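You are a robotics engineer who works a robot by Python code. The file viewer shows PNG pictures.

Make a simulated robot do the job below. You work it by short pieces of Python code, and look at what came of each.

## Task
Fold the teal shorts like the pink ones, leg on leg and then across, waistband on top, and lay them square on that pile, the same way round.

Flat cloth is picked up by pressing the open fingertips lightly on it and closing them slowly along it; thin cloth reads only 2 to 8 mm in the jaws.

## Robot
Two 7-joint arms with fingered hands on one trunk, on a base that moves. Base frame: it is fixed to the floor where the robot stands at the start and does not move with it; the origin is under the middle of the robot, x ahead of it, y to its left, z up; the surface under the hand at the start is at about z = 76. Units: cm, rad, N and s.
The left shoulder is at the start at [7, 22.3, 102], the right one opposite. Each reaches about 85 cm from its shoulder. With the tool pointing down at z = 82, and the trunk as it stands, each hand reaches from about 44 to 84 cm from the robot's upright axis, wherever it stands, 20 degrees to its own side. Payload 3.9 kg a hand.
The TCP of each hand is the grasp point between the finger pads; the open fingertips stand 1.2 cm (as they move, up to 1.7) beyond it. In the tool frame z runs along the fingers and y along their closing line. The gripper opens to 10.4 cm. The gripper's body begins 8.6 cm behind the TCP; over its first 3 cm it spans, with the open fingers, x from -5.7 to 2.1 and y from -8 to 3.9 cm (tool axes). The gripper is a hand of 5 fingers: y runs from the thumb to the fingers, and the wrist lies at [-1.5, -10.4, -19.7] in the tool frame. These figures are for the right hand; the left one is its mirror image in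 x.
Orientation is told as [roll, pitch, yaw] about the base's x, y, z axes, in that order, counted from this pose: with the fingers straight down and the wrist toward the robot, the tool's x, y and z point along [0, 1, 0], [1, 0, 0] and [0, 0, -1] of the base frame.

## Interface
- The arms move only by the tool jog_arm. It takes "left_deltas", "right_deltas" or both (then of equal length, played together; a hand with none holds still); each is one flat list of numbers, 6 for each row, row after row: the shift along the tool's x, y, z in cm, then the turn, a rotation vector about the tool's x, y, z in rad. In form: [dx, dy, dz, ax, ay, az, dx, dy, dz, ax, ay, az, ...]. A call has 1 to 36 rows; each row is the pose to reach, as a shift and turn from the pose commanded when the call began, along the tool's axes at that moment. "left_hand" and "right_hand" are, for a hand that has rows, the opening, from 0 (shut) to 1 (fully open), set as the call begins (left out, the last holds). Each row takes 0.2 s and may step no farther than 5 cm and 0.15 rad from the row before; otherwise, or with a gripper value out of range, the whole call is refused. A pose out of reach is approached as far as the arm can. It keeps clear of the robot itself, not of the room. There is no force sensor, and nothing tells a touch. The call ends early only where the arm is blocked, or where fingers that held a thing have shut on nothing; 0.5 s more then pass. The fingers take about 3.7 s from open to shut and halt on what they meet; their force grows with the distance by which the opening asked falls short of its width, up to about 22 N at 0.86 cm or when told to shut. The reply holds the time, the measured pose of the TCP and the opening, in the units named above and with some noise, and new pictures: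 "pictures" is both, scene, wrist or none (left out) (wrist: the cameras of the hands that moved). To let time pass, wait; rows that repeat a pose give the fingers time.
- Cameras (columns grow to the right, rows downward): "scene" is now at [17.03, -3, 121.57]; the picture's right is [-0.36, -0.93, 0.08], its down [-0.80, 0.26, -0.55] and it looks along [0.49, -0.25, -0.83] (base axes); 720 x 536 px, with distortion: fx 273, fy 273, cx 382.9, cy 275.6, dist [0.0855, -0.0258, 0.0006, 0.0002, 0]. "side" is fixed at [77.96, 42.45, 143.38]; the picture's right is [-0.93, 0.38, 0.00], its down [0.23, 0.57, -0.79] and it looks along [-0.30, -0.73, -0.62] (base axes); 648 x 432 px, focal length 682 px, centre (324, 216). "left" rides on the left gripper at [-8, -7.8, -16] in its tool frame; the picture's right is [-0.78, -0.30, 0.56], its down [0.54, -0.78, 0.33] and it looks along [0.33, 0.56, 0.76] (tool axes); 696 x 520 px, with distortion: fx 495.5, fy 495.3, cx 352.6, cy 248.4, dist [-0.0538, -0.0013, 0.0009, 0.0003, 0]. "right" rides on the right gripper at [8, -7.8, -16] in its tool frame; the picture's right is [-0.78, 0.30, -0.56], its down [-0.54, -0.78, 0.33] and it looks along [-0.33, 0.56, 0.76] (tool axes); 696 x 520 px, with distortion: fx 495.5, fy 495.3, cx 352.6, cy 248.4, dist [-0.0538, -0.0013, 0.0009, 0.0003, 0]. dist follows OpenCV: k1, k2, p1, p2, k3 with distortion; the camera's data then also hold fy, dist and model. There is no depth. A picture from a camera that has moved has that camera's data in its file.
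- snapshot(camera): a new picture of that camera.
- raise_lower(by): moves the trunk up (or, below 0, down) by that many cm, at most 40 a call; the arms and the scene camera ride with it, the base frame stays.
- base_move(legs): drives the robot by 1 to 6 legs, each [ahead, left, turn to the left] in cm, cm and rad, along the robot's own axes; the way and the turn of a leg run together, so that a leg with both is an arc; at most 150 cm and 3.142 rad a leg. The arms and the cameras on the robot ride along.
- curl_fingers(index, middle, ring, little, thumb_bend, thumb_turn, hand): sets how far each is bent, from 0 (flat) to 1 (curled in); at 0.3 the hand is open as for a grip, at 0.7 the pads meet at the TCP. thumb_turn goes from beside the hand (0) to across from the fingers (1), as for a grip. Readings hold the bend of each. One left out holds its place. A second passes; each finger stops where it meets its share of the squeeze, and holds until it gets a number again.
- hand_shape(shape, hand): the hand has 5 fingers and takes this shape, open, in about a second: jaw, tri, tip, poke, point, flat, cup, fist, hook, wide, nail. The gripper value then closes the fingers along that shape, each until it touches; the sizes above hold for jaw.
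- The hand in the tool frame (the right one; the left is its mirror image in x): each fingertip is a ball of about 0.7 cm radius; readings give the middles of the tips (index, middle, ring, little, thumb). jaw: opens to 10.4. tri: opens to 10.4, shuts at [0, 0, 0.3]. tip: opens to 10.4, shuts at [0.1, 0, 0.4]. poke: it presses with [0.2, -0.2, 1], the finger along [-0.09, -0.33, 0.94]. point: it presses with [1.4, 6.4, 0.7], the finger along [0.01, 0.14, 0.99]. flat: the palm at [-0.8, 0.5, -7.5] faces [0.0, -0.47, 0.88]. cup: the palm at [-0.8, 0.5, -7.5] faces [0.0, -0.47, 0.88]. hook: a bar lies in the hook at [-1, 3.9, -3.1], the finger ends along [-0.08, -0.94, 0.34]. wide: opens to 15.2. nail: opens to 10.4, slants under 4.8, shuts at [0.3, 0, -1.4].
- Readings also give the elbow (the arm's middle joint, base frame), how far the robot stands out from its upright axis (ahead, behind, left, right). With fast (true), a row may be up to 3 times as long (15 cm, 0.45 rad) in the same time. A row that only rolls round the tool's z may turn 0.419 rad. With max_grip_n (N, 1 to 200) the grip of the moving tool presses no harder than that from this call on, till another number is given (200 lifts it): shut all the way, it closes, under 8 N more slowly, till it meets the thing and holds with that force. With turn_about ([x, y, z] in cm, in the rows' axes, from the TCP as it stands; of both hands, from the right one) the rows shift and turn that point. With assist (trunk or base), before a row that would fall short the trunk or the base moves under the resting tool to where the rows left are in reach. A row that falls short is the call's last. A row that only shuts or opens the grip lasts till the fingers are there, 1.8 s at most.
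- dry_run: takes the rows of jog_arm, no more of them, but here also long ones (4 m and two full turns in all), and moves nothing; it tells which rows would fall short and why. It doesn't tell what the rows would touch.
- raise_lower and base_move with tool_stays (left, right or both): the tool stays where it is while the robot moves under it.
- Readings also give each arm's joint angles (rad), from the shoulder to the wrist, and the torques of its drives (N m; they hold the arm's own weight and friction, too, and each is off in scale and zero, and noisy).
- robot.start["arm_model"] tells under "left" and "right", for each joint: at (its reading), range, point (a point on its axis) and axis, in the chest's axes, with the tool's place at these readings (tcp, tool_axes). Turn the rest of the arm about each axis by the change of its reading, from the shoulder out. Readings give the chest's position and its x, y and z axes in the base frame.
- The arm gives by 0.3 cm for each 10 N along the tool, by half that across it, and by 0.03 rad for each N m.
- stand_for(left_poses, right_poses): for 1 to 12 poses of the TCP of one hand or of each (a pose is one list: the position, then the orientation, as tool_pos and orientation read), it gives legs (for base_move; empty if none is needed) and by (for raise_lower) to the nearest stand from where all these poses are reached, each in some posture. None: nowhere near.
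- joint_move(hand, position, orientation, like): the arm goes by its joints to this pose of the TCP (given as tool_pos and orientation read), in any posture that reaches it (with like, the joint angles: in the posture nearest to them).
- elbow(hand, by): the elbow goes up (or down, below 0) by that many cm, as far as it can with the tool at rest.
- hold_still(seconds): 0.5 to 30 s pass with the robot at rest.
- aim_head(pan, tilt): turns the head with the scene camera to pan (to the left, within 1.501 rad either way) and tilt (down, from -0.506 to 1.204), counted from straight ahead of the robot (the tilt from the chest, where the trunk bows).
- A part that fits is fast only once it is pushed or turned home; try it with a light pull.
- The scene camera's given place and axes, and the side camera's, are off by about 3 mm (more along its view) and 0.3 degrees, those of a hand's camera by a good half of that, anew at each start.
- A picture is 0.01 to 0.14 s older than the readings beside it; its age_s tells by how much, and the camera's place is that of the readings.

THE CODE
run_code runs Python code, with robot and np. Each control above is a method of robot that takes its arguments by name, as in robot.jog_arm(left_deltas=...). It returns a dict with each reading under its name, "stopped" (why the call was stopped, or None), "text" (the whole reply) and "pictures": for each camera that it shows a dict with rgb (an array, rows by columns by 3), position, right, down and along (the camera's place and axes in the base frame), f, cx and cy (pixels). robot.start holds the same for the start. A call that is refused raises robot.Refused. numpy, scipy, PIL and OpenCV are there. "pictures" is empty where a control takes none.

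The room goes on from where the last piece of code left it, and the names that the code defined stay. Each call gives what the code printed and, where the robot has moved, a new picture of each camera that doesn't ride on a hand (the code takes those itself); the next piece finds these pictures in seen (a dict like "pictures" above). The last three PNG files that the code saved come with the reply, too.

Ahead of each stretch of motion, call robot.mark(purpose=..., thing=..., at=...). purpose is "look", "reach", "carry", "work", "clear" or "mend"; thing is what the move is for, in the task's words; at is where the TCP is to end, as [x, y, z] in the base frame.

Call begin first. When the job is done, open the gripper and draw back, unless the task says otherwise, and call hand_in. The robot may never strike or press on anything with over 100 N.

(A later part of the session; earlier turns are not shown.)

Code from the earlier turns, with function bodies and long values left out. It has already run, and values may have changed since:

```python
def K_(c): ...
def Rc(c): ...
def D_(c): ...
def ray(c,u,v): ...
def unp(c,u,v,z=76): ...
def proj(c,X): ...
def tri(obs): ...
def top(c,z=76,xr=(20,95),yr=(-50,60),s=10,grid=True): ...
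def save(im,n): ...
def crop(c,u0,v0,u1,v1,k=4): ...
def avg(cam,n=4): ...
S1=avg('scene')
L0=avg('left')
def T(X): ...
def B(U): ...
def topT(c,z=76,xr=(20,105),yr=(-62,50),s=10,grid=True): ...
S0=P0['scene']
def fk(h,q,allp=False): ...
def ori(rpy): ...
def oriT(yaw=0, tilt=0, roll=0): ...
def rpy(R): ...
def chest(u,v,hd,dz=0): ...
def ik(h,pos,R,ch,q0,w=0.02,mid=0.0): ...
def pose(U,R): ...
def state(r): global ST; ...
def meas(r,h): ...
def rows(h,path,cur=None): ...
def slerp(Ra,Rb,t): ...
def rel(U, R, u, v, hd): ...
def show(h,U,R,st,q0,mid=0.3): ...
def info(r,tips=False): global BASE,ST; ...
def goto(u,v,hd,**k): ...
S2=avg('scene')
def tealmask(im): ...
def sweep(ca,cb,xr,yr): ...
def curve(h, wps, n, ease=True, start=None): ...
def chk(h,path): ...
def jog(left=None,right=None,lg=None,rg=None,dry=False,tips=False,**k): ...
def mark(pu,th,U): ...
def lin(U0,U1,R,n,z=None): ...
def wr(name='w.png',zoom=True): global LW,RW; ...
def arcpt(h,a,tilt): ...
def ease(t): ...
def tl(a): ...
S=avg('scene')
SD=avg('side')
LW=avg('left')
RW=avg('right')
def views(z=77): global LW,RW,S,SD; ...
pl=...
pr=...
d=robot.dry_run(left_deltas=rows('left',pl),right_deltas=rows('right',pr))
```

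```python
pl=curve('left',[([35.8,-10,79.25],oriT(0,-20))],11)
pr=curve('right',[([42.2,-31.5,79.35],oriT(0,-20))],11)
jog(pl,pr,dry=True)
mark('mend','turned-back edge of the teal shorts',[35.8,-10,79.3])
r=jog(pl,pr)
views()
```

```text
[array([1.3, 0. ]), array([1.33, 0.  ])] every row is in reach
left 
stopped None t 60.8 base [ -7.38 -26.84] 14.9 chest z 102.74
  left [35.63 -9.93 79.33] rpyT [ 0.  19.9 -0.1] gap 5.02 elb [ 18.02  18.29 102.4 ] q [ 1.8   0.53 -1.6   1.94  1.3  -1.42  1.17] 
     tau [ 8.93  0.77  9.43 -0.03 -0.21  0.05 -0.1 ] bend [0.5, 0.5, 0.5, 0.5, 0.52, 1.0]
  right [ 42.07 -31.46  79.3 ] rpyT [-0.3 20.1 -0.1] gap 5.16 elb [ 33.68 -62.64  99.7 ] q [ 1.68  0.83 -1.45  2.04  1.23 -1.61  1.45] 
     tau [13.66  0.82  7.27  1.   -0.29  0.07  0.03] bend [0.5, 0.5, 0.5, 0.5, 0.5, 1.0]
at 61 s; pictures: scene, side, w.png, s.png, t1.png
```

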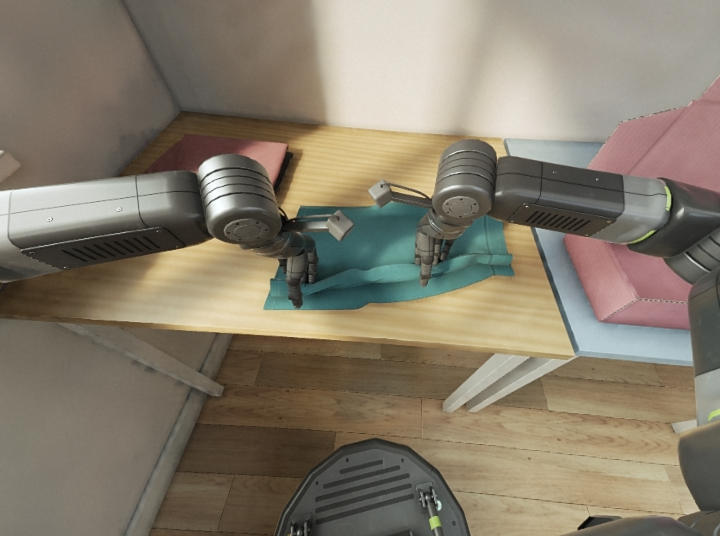

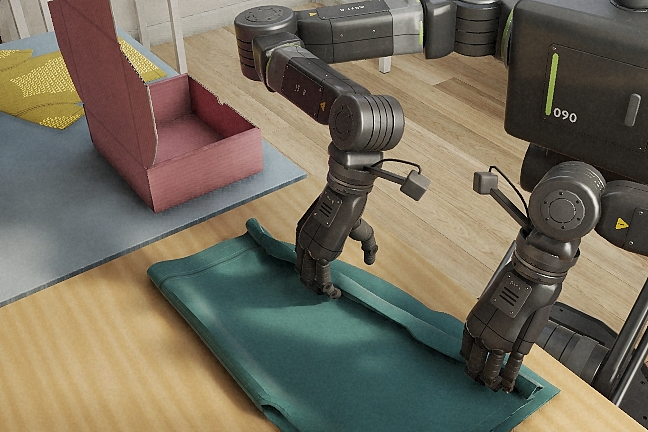

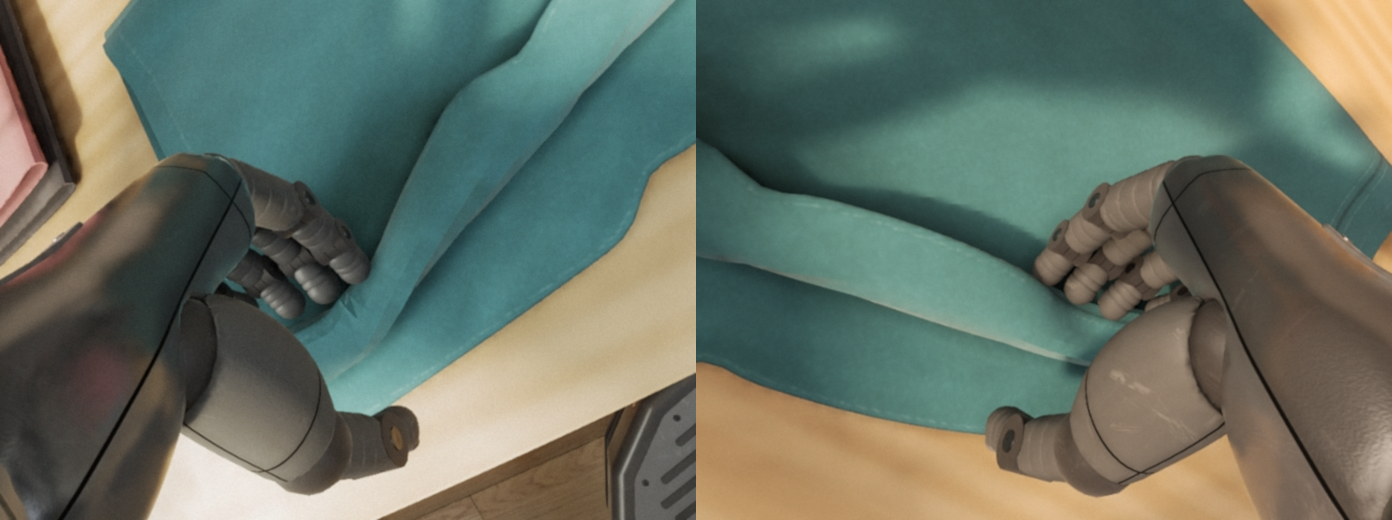

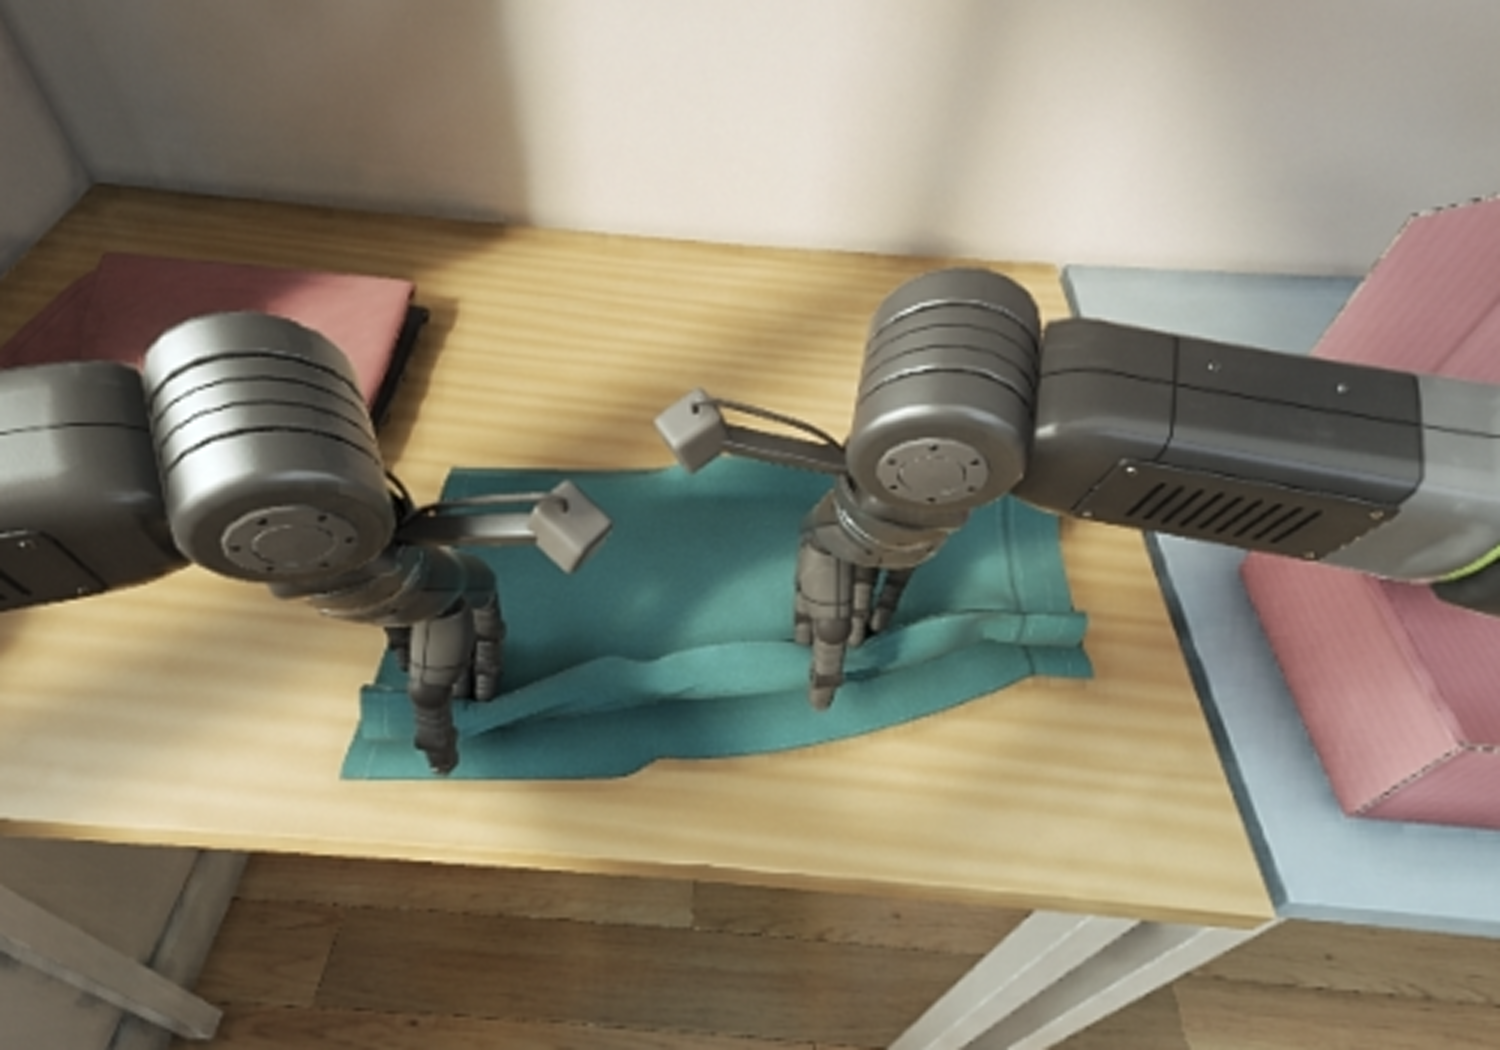

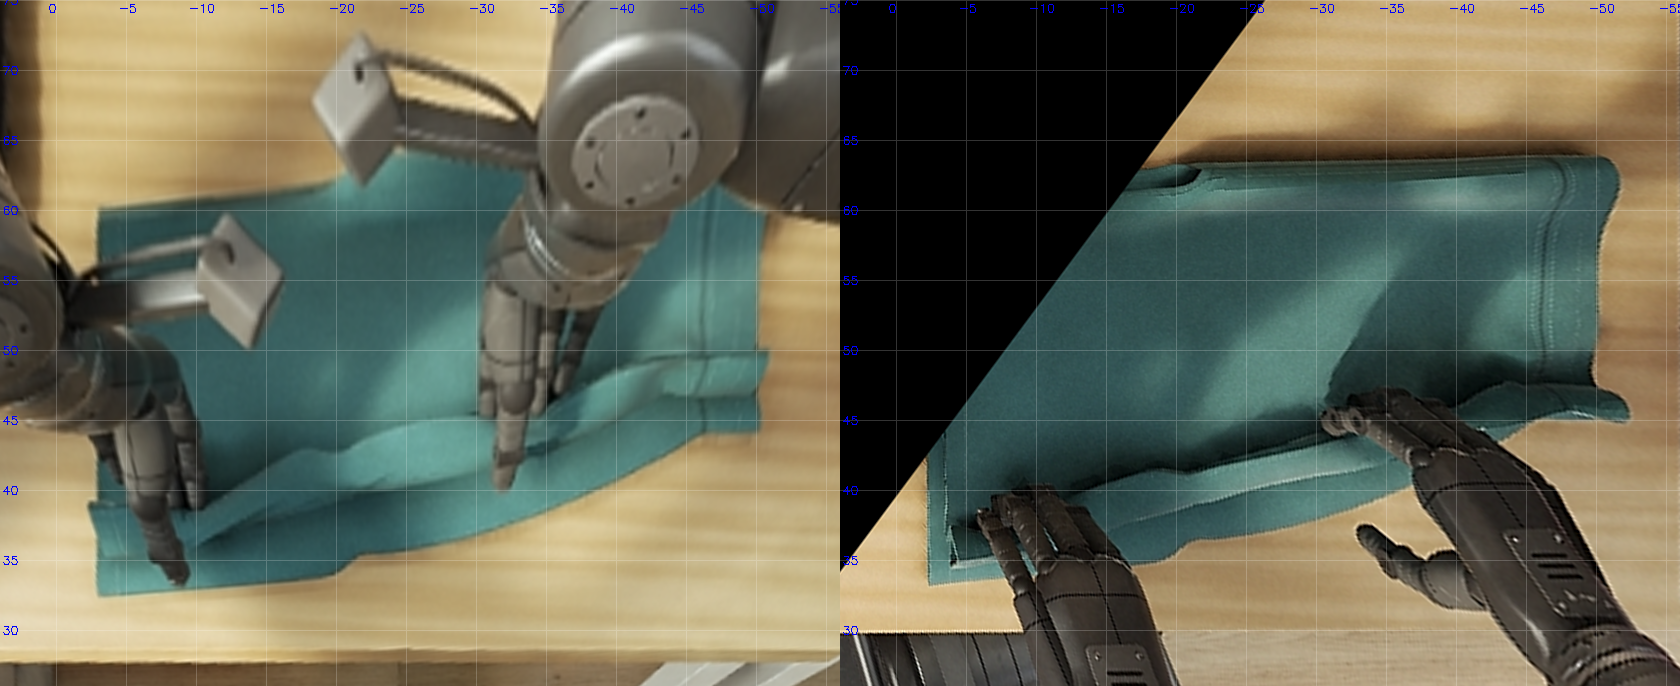

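```python
pl=curve('left',[([32.5,-10,79.7],oriT(0,-20)),([29.3,-10,79.8],oriT(0,-20))],10)
pr=curve('right',[([38.5,-31.5,79.8],oriT(0,-20)),([34.8,-31.5,79.9],oriT(0,-20))],10)
jog(pl,pr,dry=True)
d=robot.dry_run(left_deltas=rows('left',pl),right_deltas=rows('right',pr))
if 'every row' in d['text']:
    mark('mend','turned-back edge of the teal shorts',[29.3,-10,79.8])
    r=jog(pl,pr)
    views()
```

```text
[array([1.14, 0.  ]), array([1.3, 0. ])] every row is in reach
left 
stopped None t 63.1 base [ -7.38 -26.84] 14.9 chest z 102.68
  left [29.09 -9.93 79.91] rpyT [ 0.  19.9 -0.1] gap 5.19 elb [ 16.06  20.34 102.4 ] q [ 1.8   0.62 -1.58  2.19  1.29 -1.49  1.32] 
     tau [ 7.75  1.36  8.39 -0.22 -0.34  0.05 -0.1 ] bend [0.5, 0.5, 0.5, 0.5, 0.5, 1.0]
  right [ 34.71 -31.41  79.86] rpyT [-0.2 20.1 -0.1] gap 5.16 elb [ 33.58 -63.03  99.9 ] q [ 1.69  0.84 -1.46  2.29  1.26 -1.68  1.68] 
     tau [12.35 -0.16  6.35  0.7  -0.32 -0.04  0.07] bend [0.5, 0.5, 0.5, 0.5, 0.5, 1.0]
at 63 s; pictures: scene, side, w.png, s.png, t1.png
```

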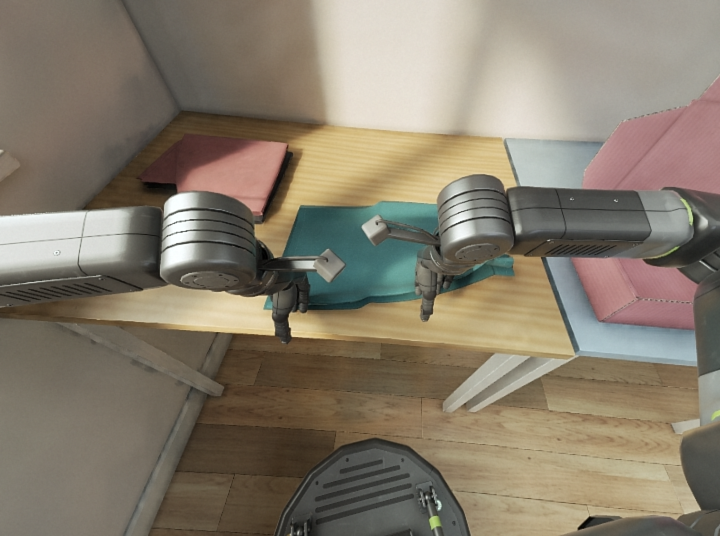

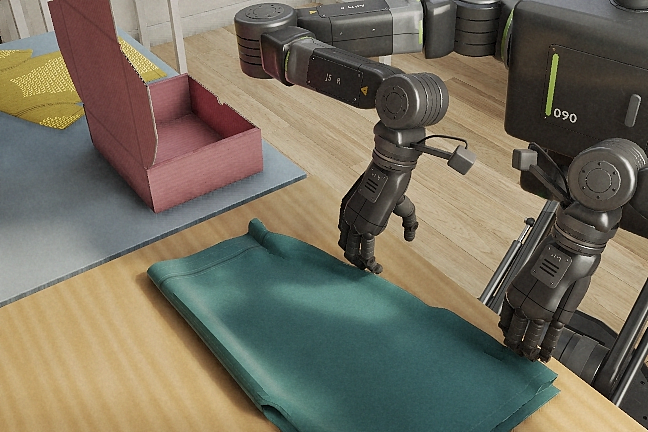

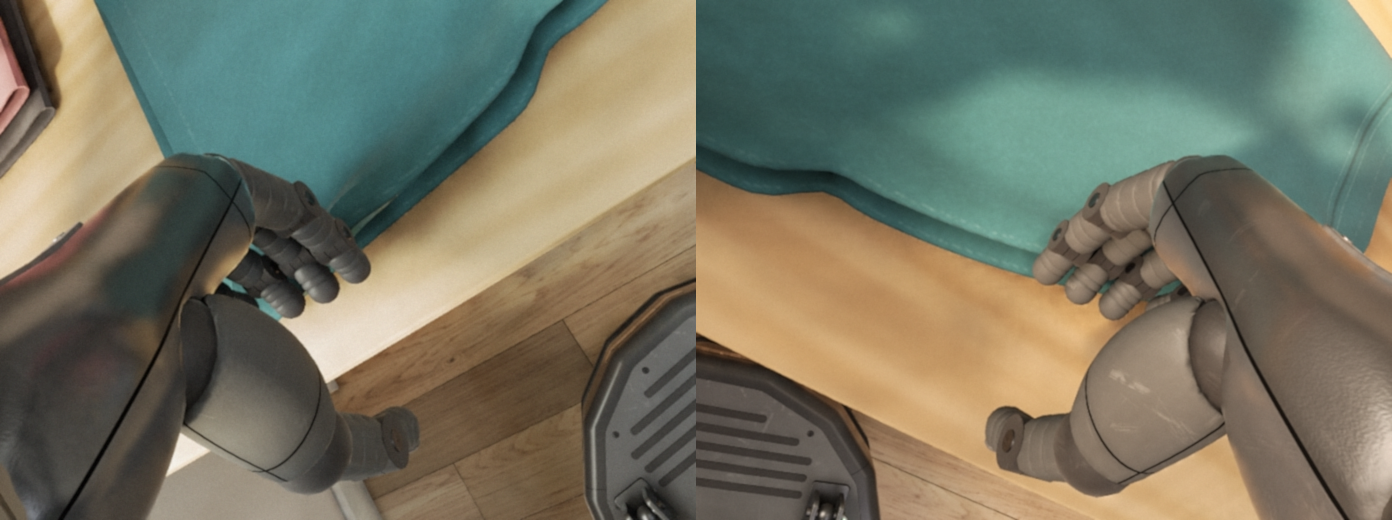

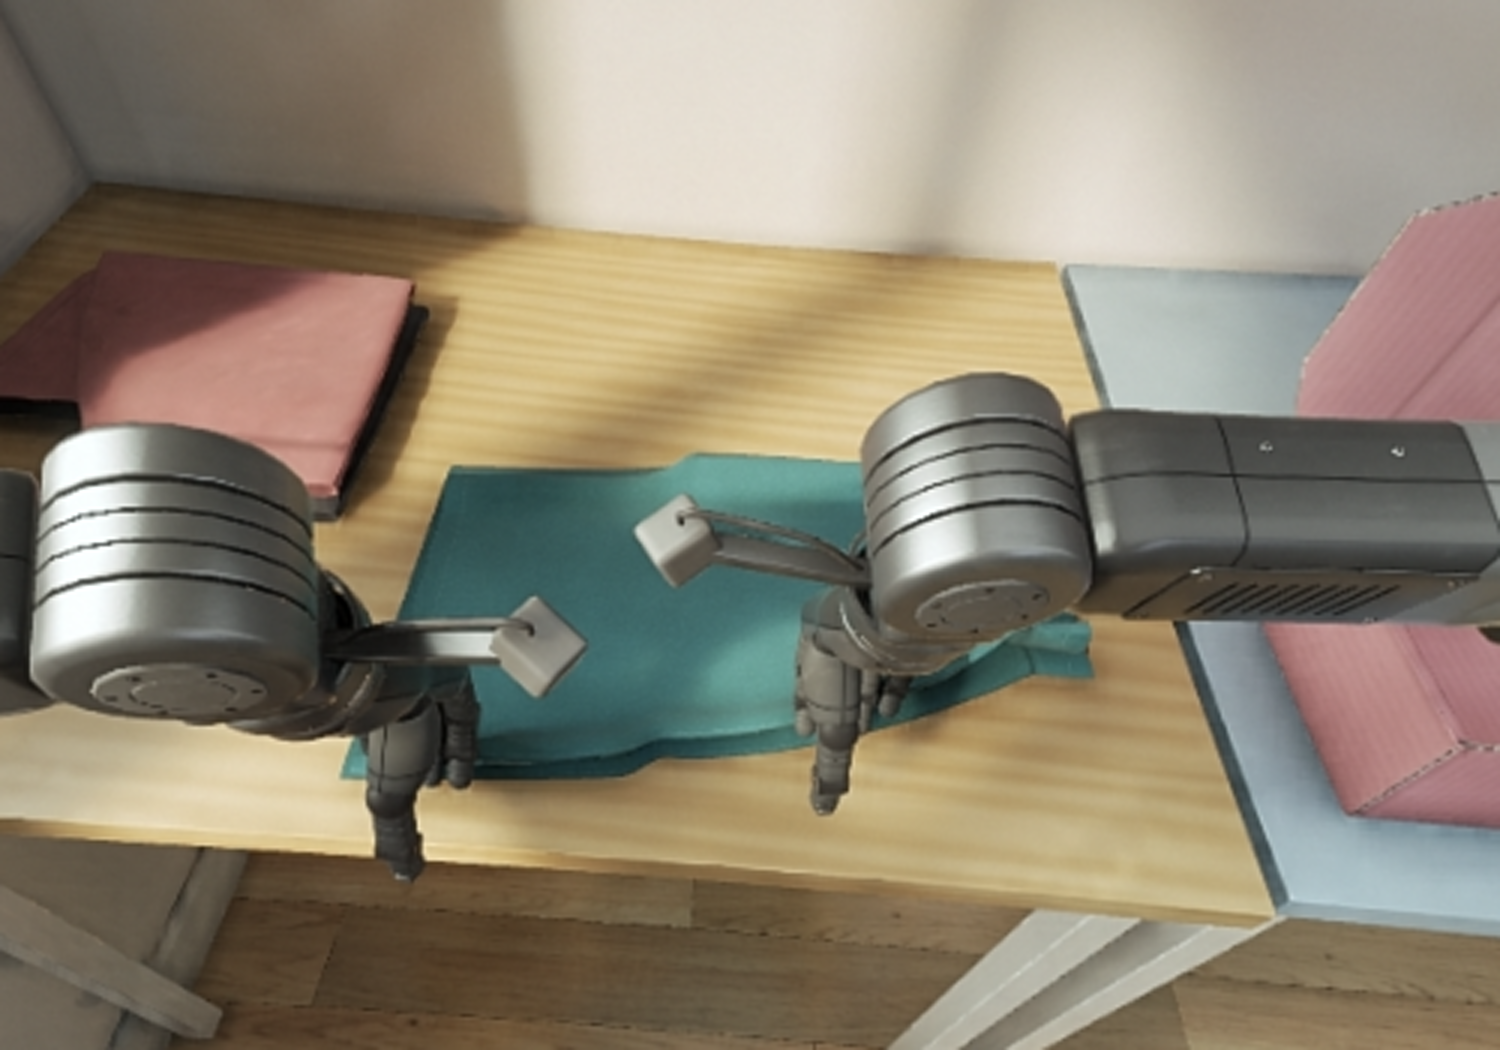

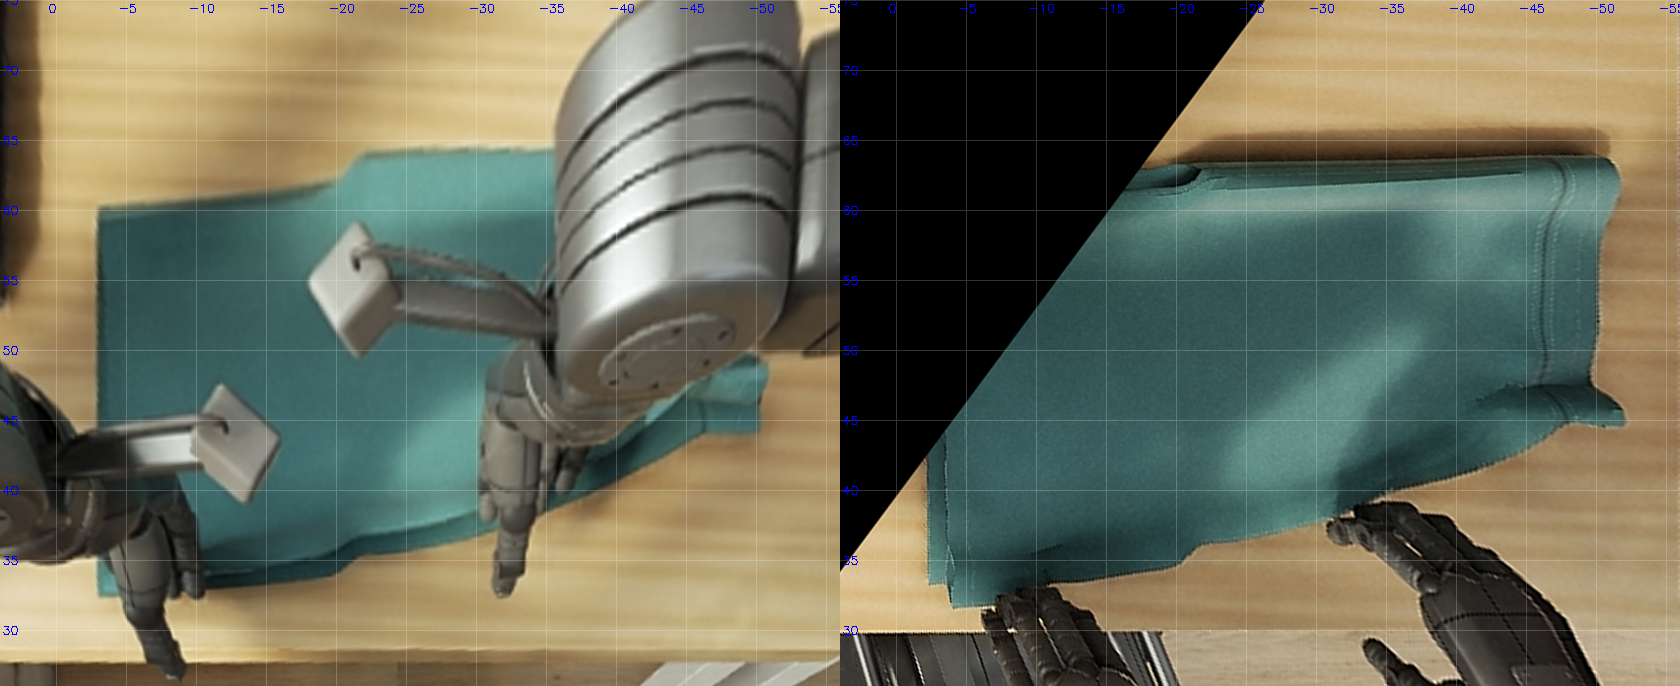

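```python
save(crop(SD,200,195,330,285,10),'sd.png')
save(crop(S,450,230,540,300,12),'s.png')
save(crop(SD,440,320,580,432,9),'sd2.png')
```

```text
at 63 s; pictures: sd.png, s.png, sd2.png
```

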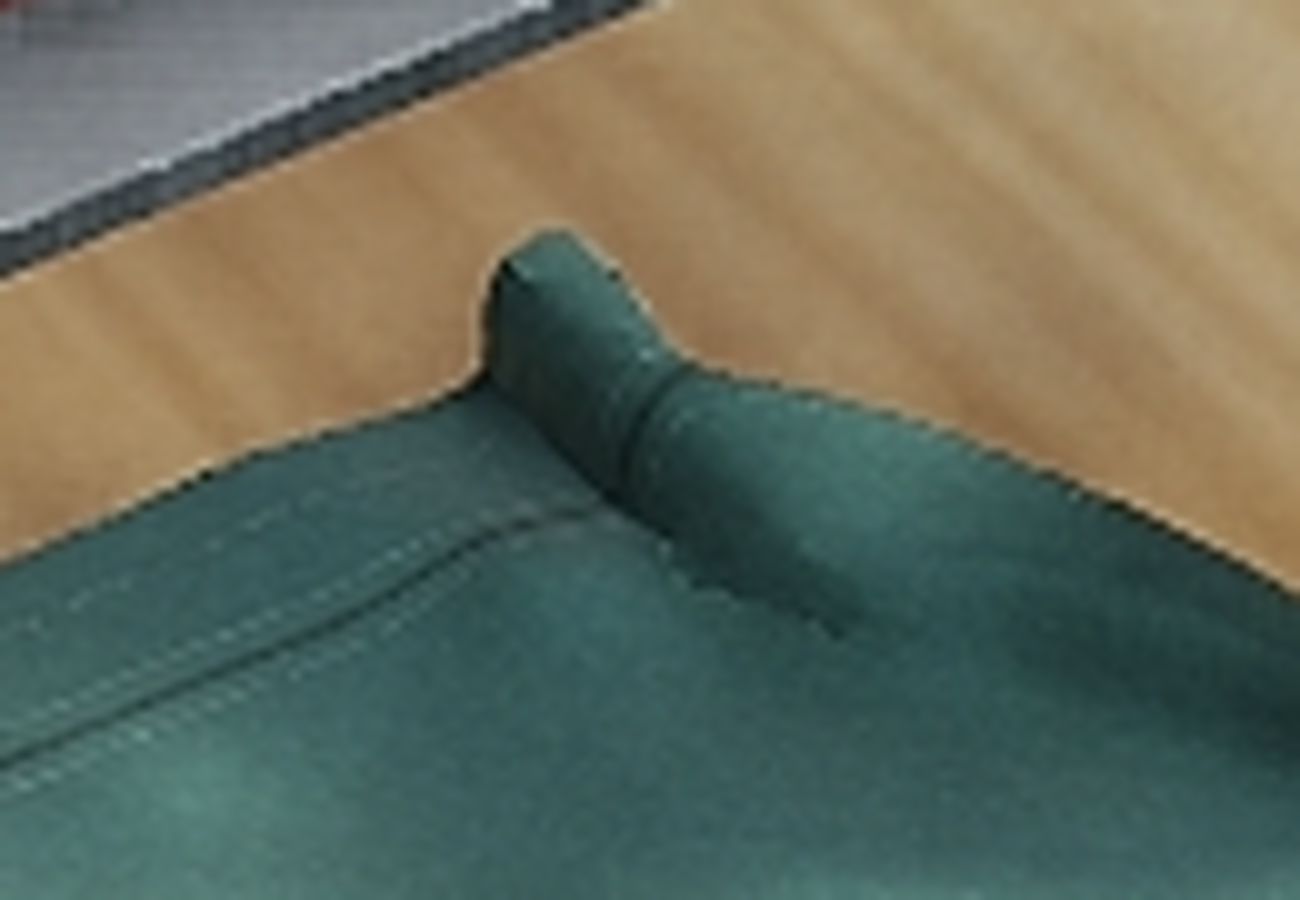

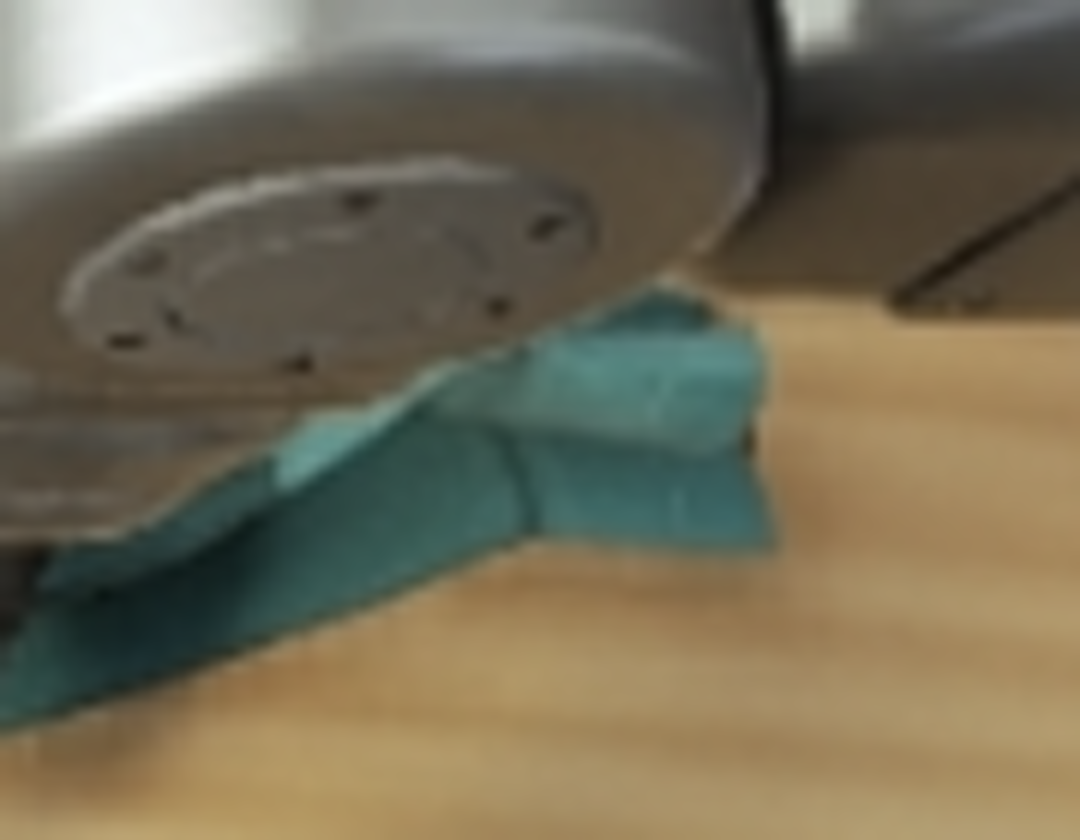

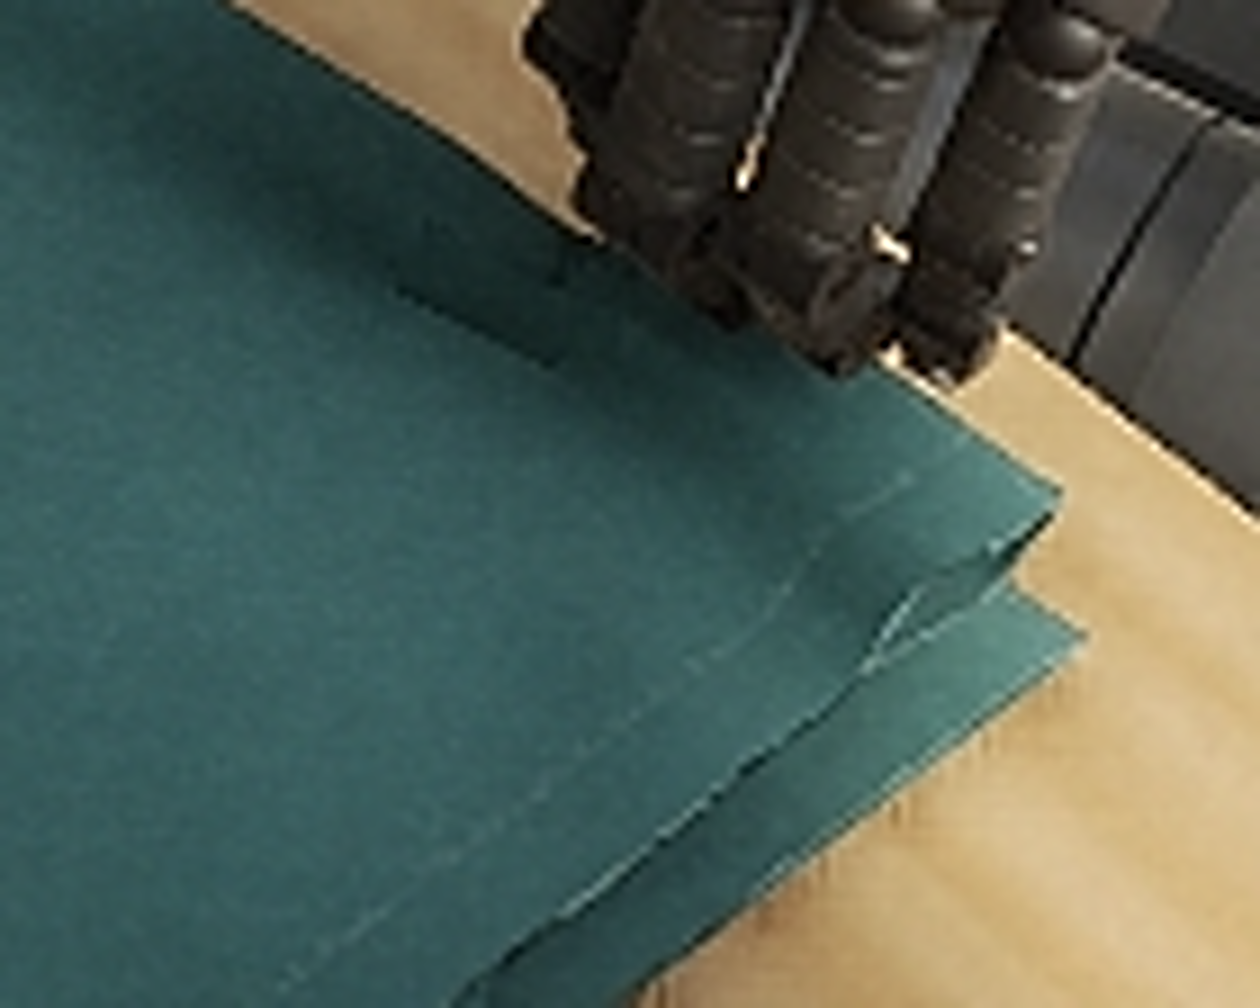

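```python
pr=curve('right',[([37,-35,84],oriT(0,-20)),([46.5,-45.5,84],oriT(0,-20)),([48.3,-47.4,79.45],oriT(0,-20))],14)
pr+=curve('right',[([43,-47.4,79.4],oriT(0,-20)),([38.5,-47.4,79.5],oriT(0,-20))],12,start=pr[-1])
pl=curve('left',[([30,-10,84],oriT(8,-15)),([35,-11,87],oriT(35,0))],26)
jog(pl,pr,dry=True)
d=robot.dry_run(left_deltas=rows('left',pl),right_deltas=rows('right',pr))
if 'every row' in d['text']:
    mark('mend','waistband corner of the teal shorts',[38.5,-47.4,79.5])
    r=jog(pl,pr)
    views()
    save(crop(SD,140,170,400,350,5),'w.png')
```

```text
[array([0.65, 0.06]), array([3.6, 0. ])] every row is in reach
left 
stopped None t 68.8 base [ -7.38 -26.84] 14.9 chest z 102.6
  left [ 34.85 -10.99  87.12] rpyT [ 0.   0.  35.2] gap 5.19 elb [ 19.85  13.8  111.3 ] q [ 2.1   0.37 -1.7   2.13  1.25 -1.73  2.07] 
     tau [ 7.65  0.87  7.81 -2.18 -0.54 -0.53 -0.16] bend [0.5, 0.5, 0.5, 0.5, 0.5, 1.0]
  right [ 38.4  -47.37  79.48] rpyT [-0.3 19.9 -0. ] gap 5.16 elb [ 20.99 -75.49 101.  ] q [ 1.64  1.39 -1.42  2.28  1.28 -1.48  1.16] 
     tau [ 8.4   1.75  7.07  0.95 -0.24  0.07  0.12] bend [0.5, 0.5, 0.5, 0.5, 0.5, 1.0]
at 69 s; pictures: scene, side, s.png, t1.png, w.png
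```

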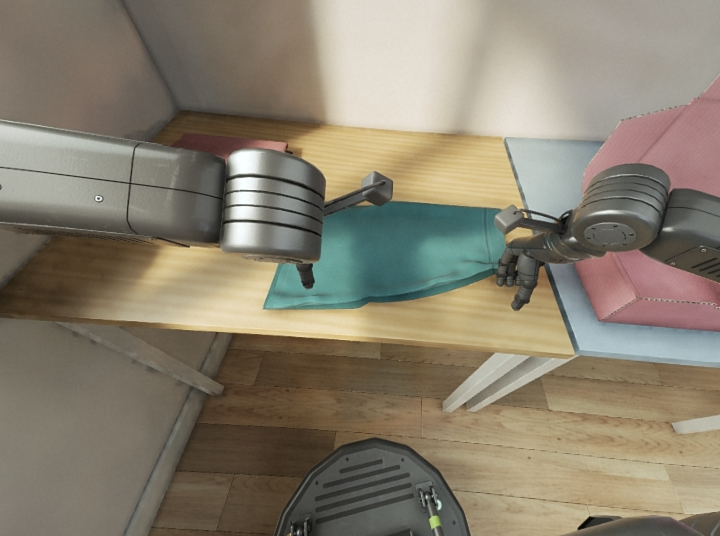

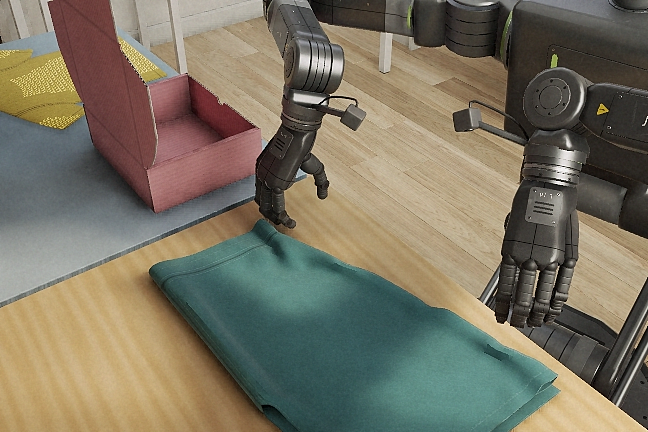

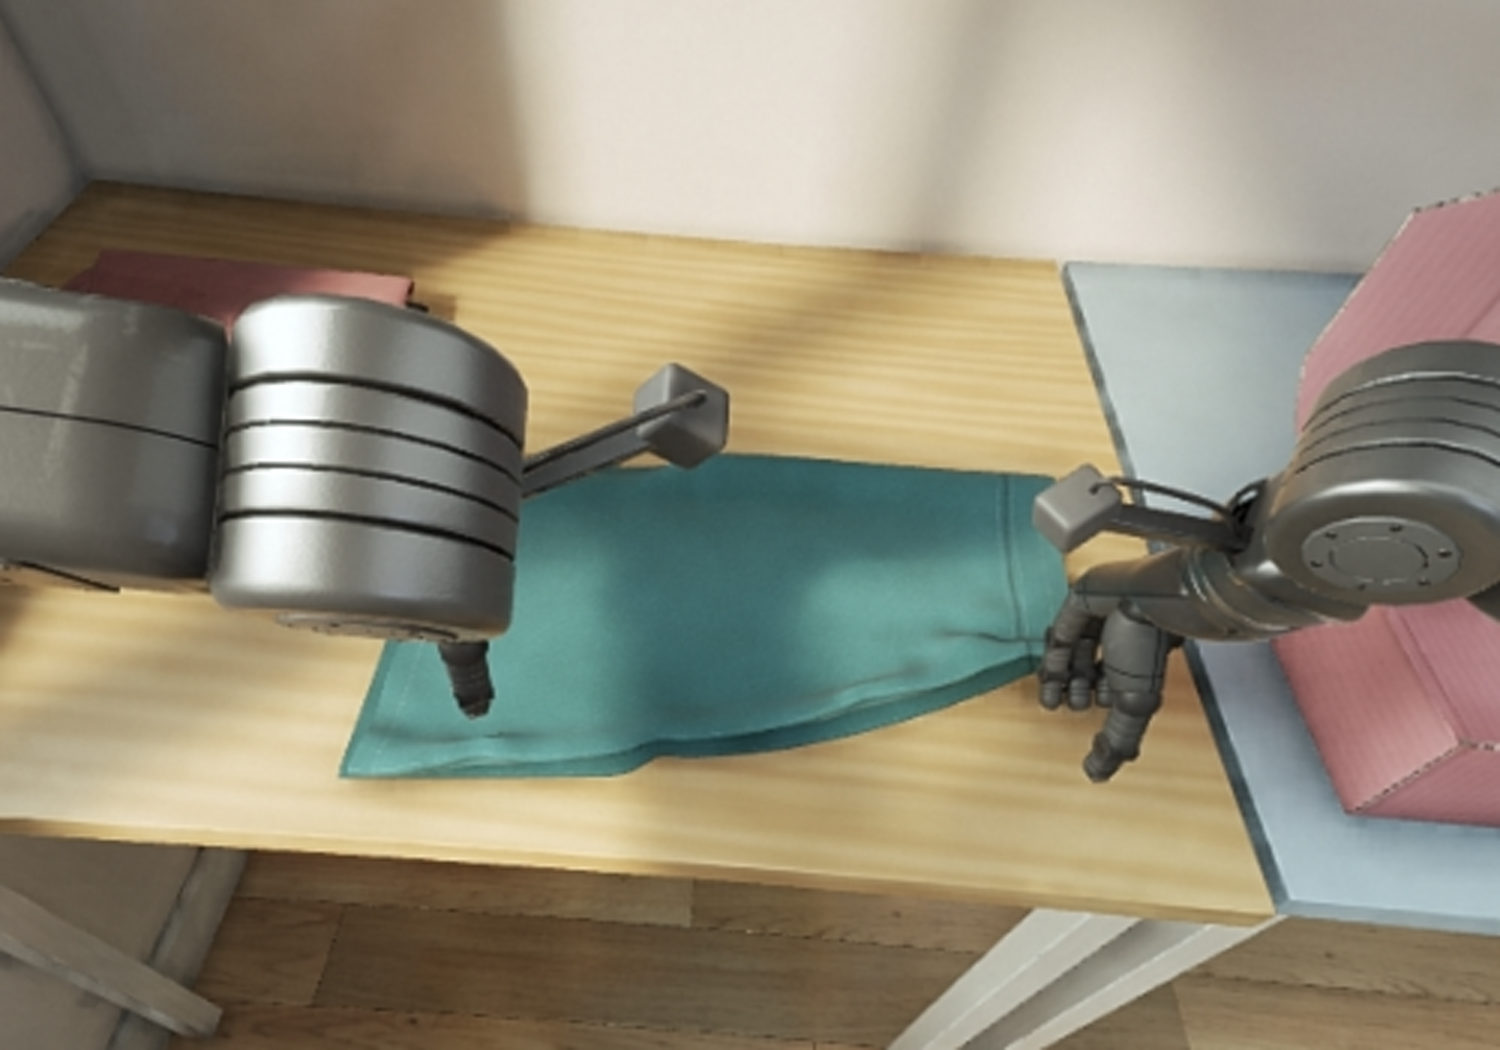

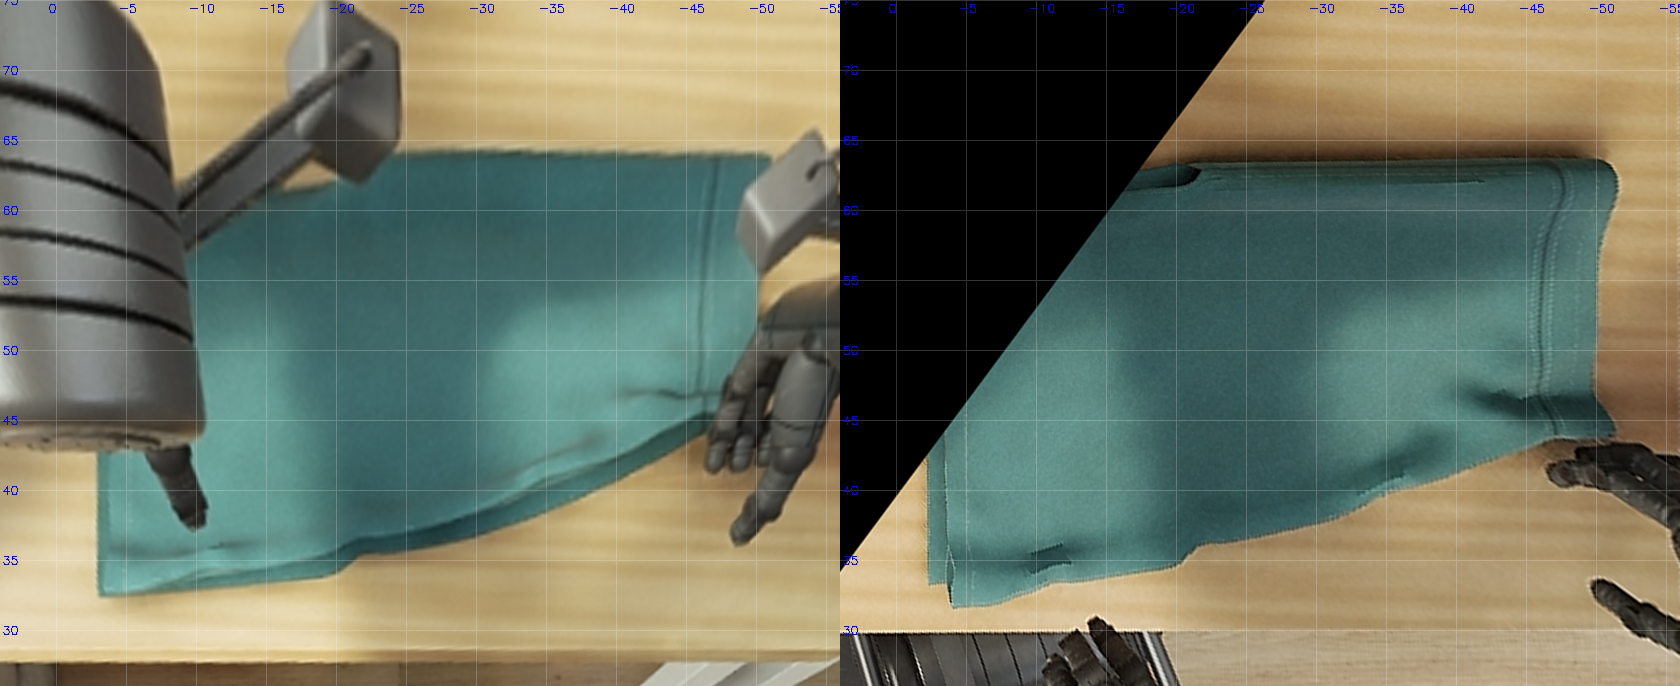

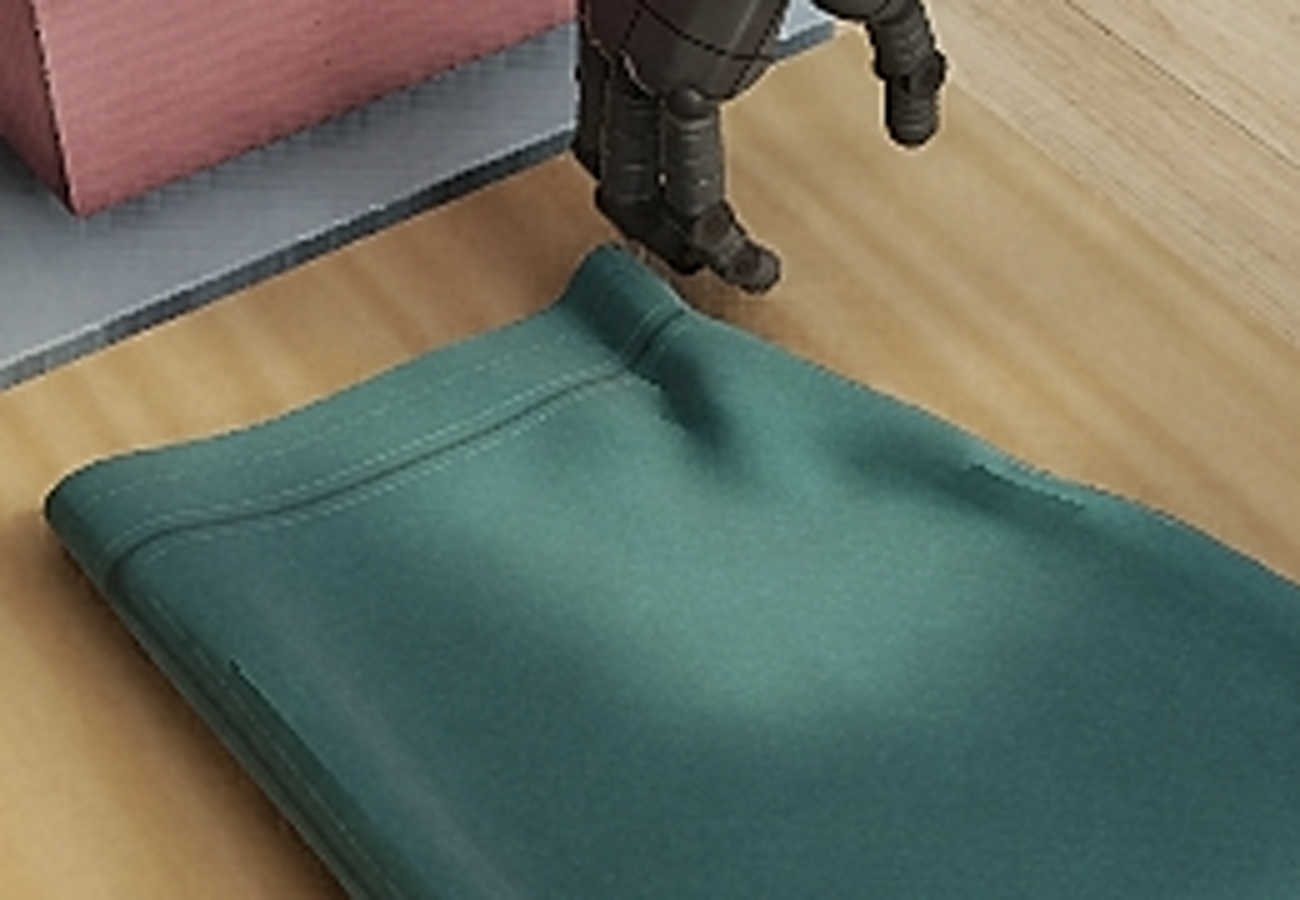

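```python
for nm,ob in {'pink far right':[(S2,335,208),(S0,133,188.5)],'pink far left':[(S1,294,172.5),(S2,225,207)],
 'pink near left':[(S1,300,247.5),(S2,212.5,303),(L0,274,503)],'pink near right':[(S0,177,281),(L0,431,360),(S2,312.5,307)],
 'hem corner':[(S1,262,222),(S2,177,270)],'sill':[(S1,173,213),(S2,25,285)]}.items():
    X,e=tri(ob);print(nm,T(X),e)
save(np.hstack([topT(S1,79,(48,88),(0,40),20),topT(S2,79,(48,88),(0,40),20)]),'t1.png')
save(np.hstack([topT(S1,78,(48,88),(0,40),20),topT(S2,78,(48,88),(0,40),20)]),'t2.png')
for yl,yr,ul,ur in [(90,90,38.8,60.3),(85,95,38.8,60.3),(82,94,38.8,60.3)]:
    pl=curve('left',[([38,-19,85],oriT(yl-15)),([ul,-23,81.5],oriT(yl)),([ul,-23,77.6],oriT(yl))],20)
    pr=curve('right',[([44,-45,85],oriT(15,-10)),([56,-33,87],oriT(yr-35)),([ur,-23,82],oriT(yr)),([ur,-23,77.6],oriT(yr))],20)
    jog(pl,pr,dry=True)
```

```text
pink far right [81.72  4.81 78.56] [array([0.4, 0.3]), array([-0.7, -0.3])]
pink far left [80.27 31.14 79.44] [array([-0.3, -0.4]), array([0.3, 0.4])]
pink near left [54.85 23.   78.56] [array([-0.2, -0.2]), array([-0.8,  0.5]), array([ 1. , -1.8])]
pink near right [54.76  3.82 78.53] [array([ 0.7, -0.4]), array([-2.4, -1. ]), array([-0.2,  1.1])]
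hem corner [62.32 34.07 78.44] [array([0.1, 0.2]), array([-0.3, -0.2])]
sill [48.99 37.54 92.85] [array([0.2, 0.3]), array([-0.4, -0.3])]
[array([1.68, 0.1 ]), array([3.9 , 0.16])] every row is in reach
left 
[array([1.62, 0.1 ]), array([3.78, 0.17])] every row is in reach
left 
[array([1.62, 0.09]), array([3.81, 0.16])] every row is in reach
left
at 69 s; pictures: scene, side, t1.png, t2.png
```

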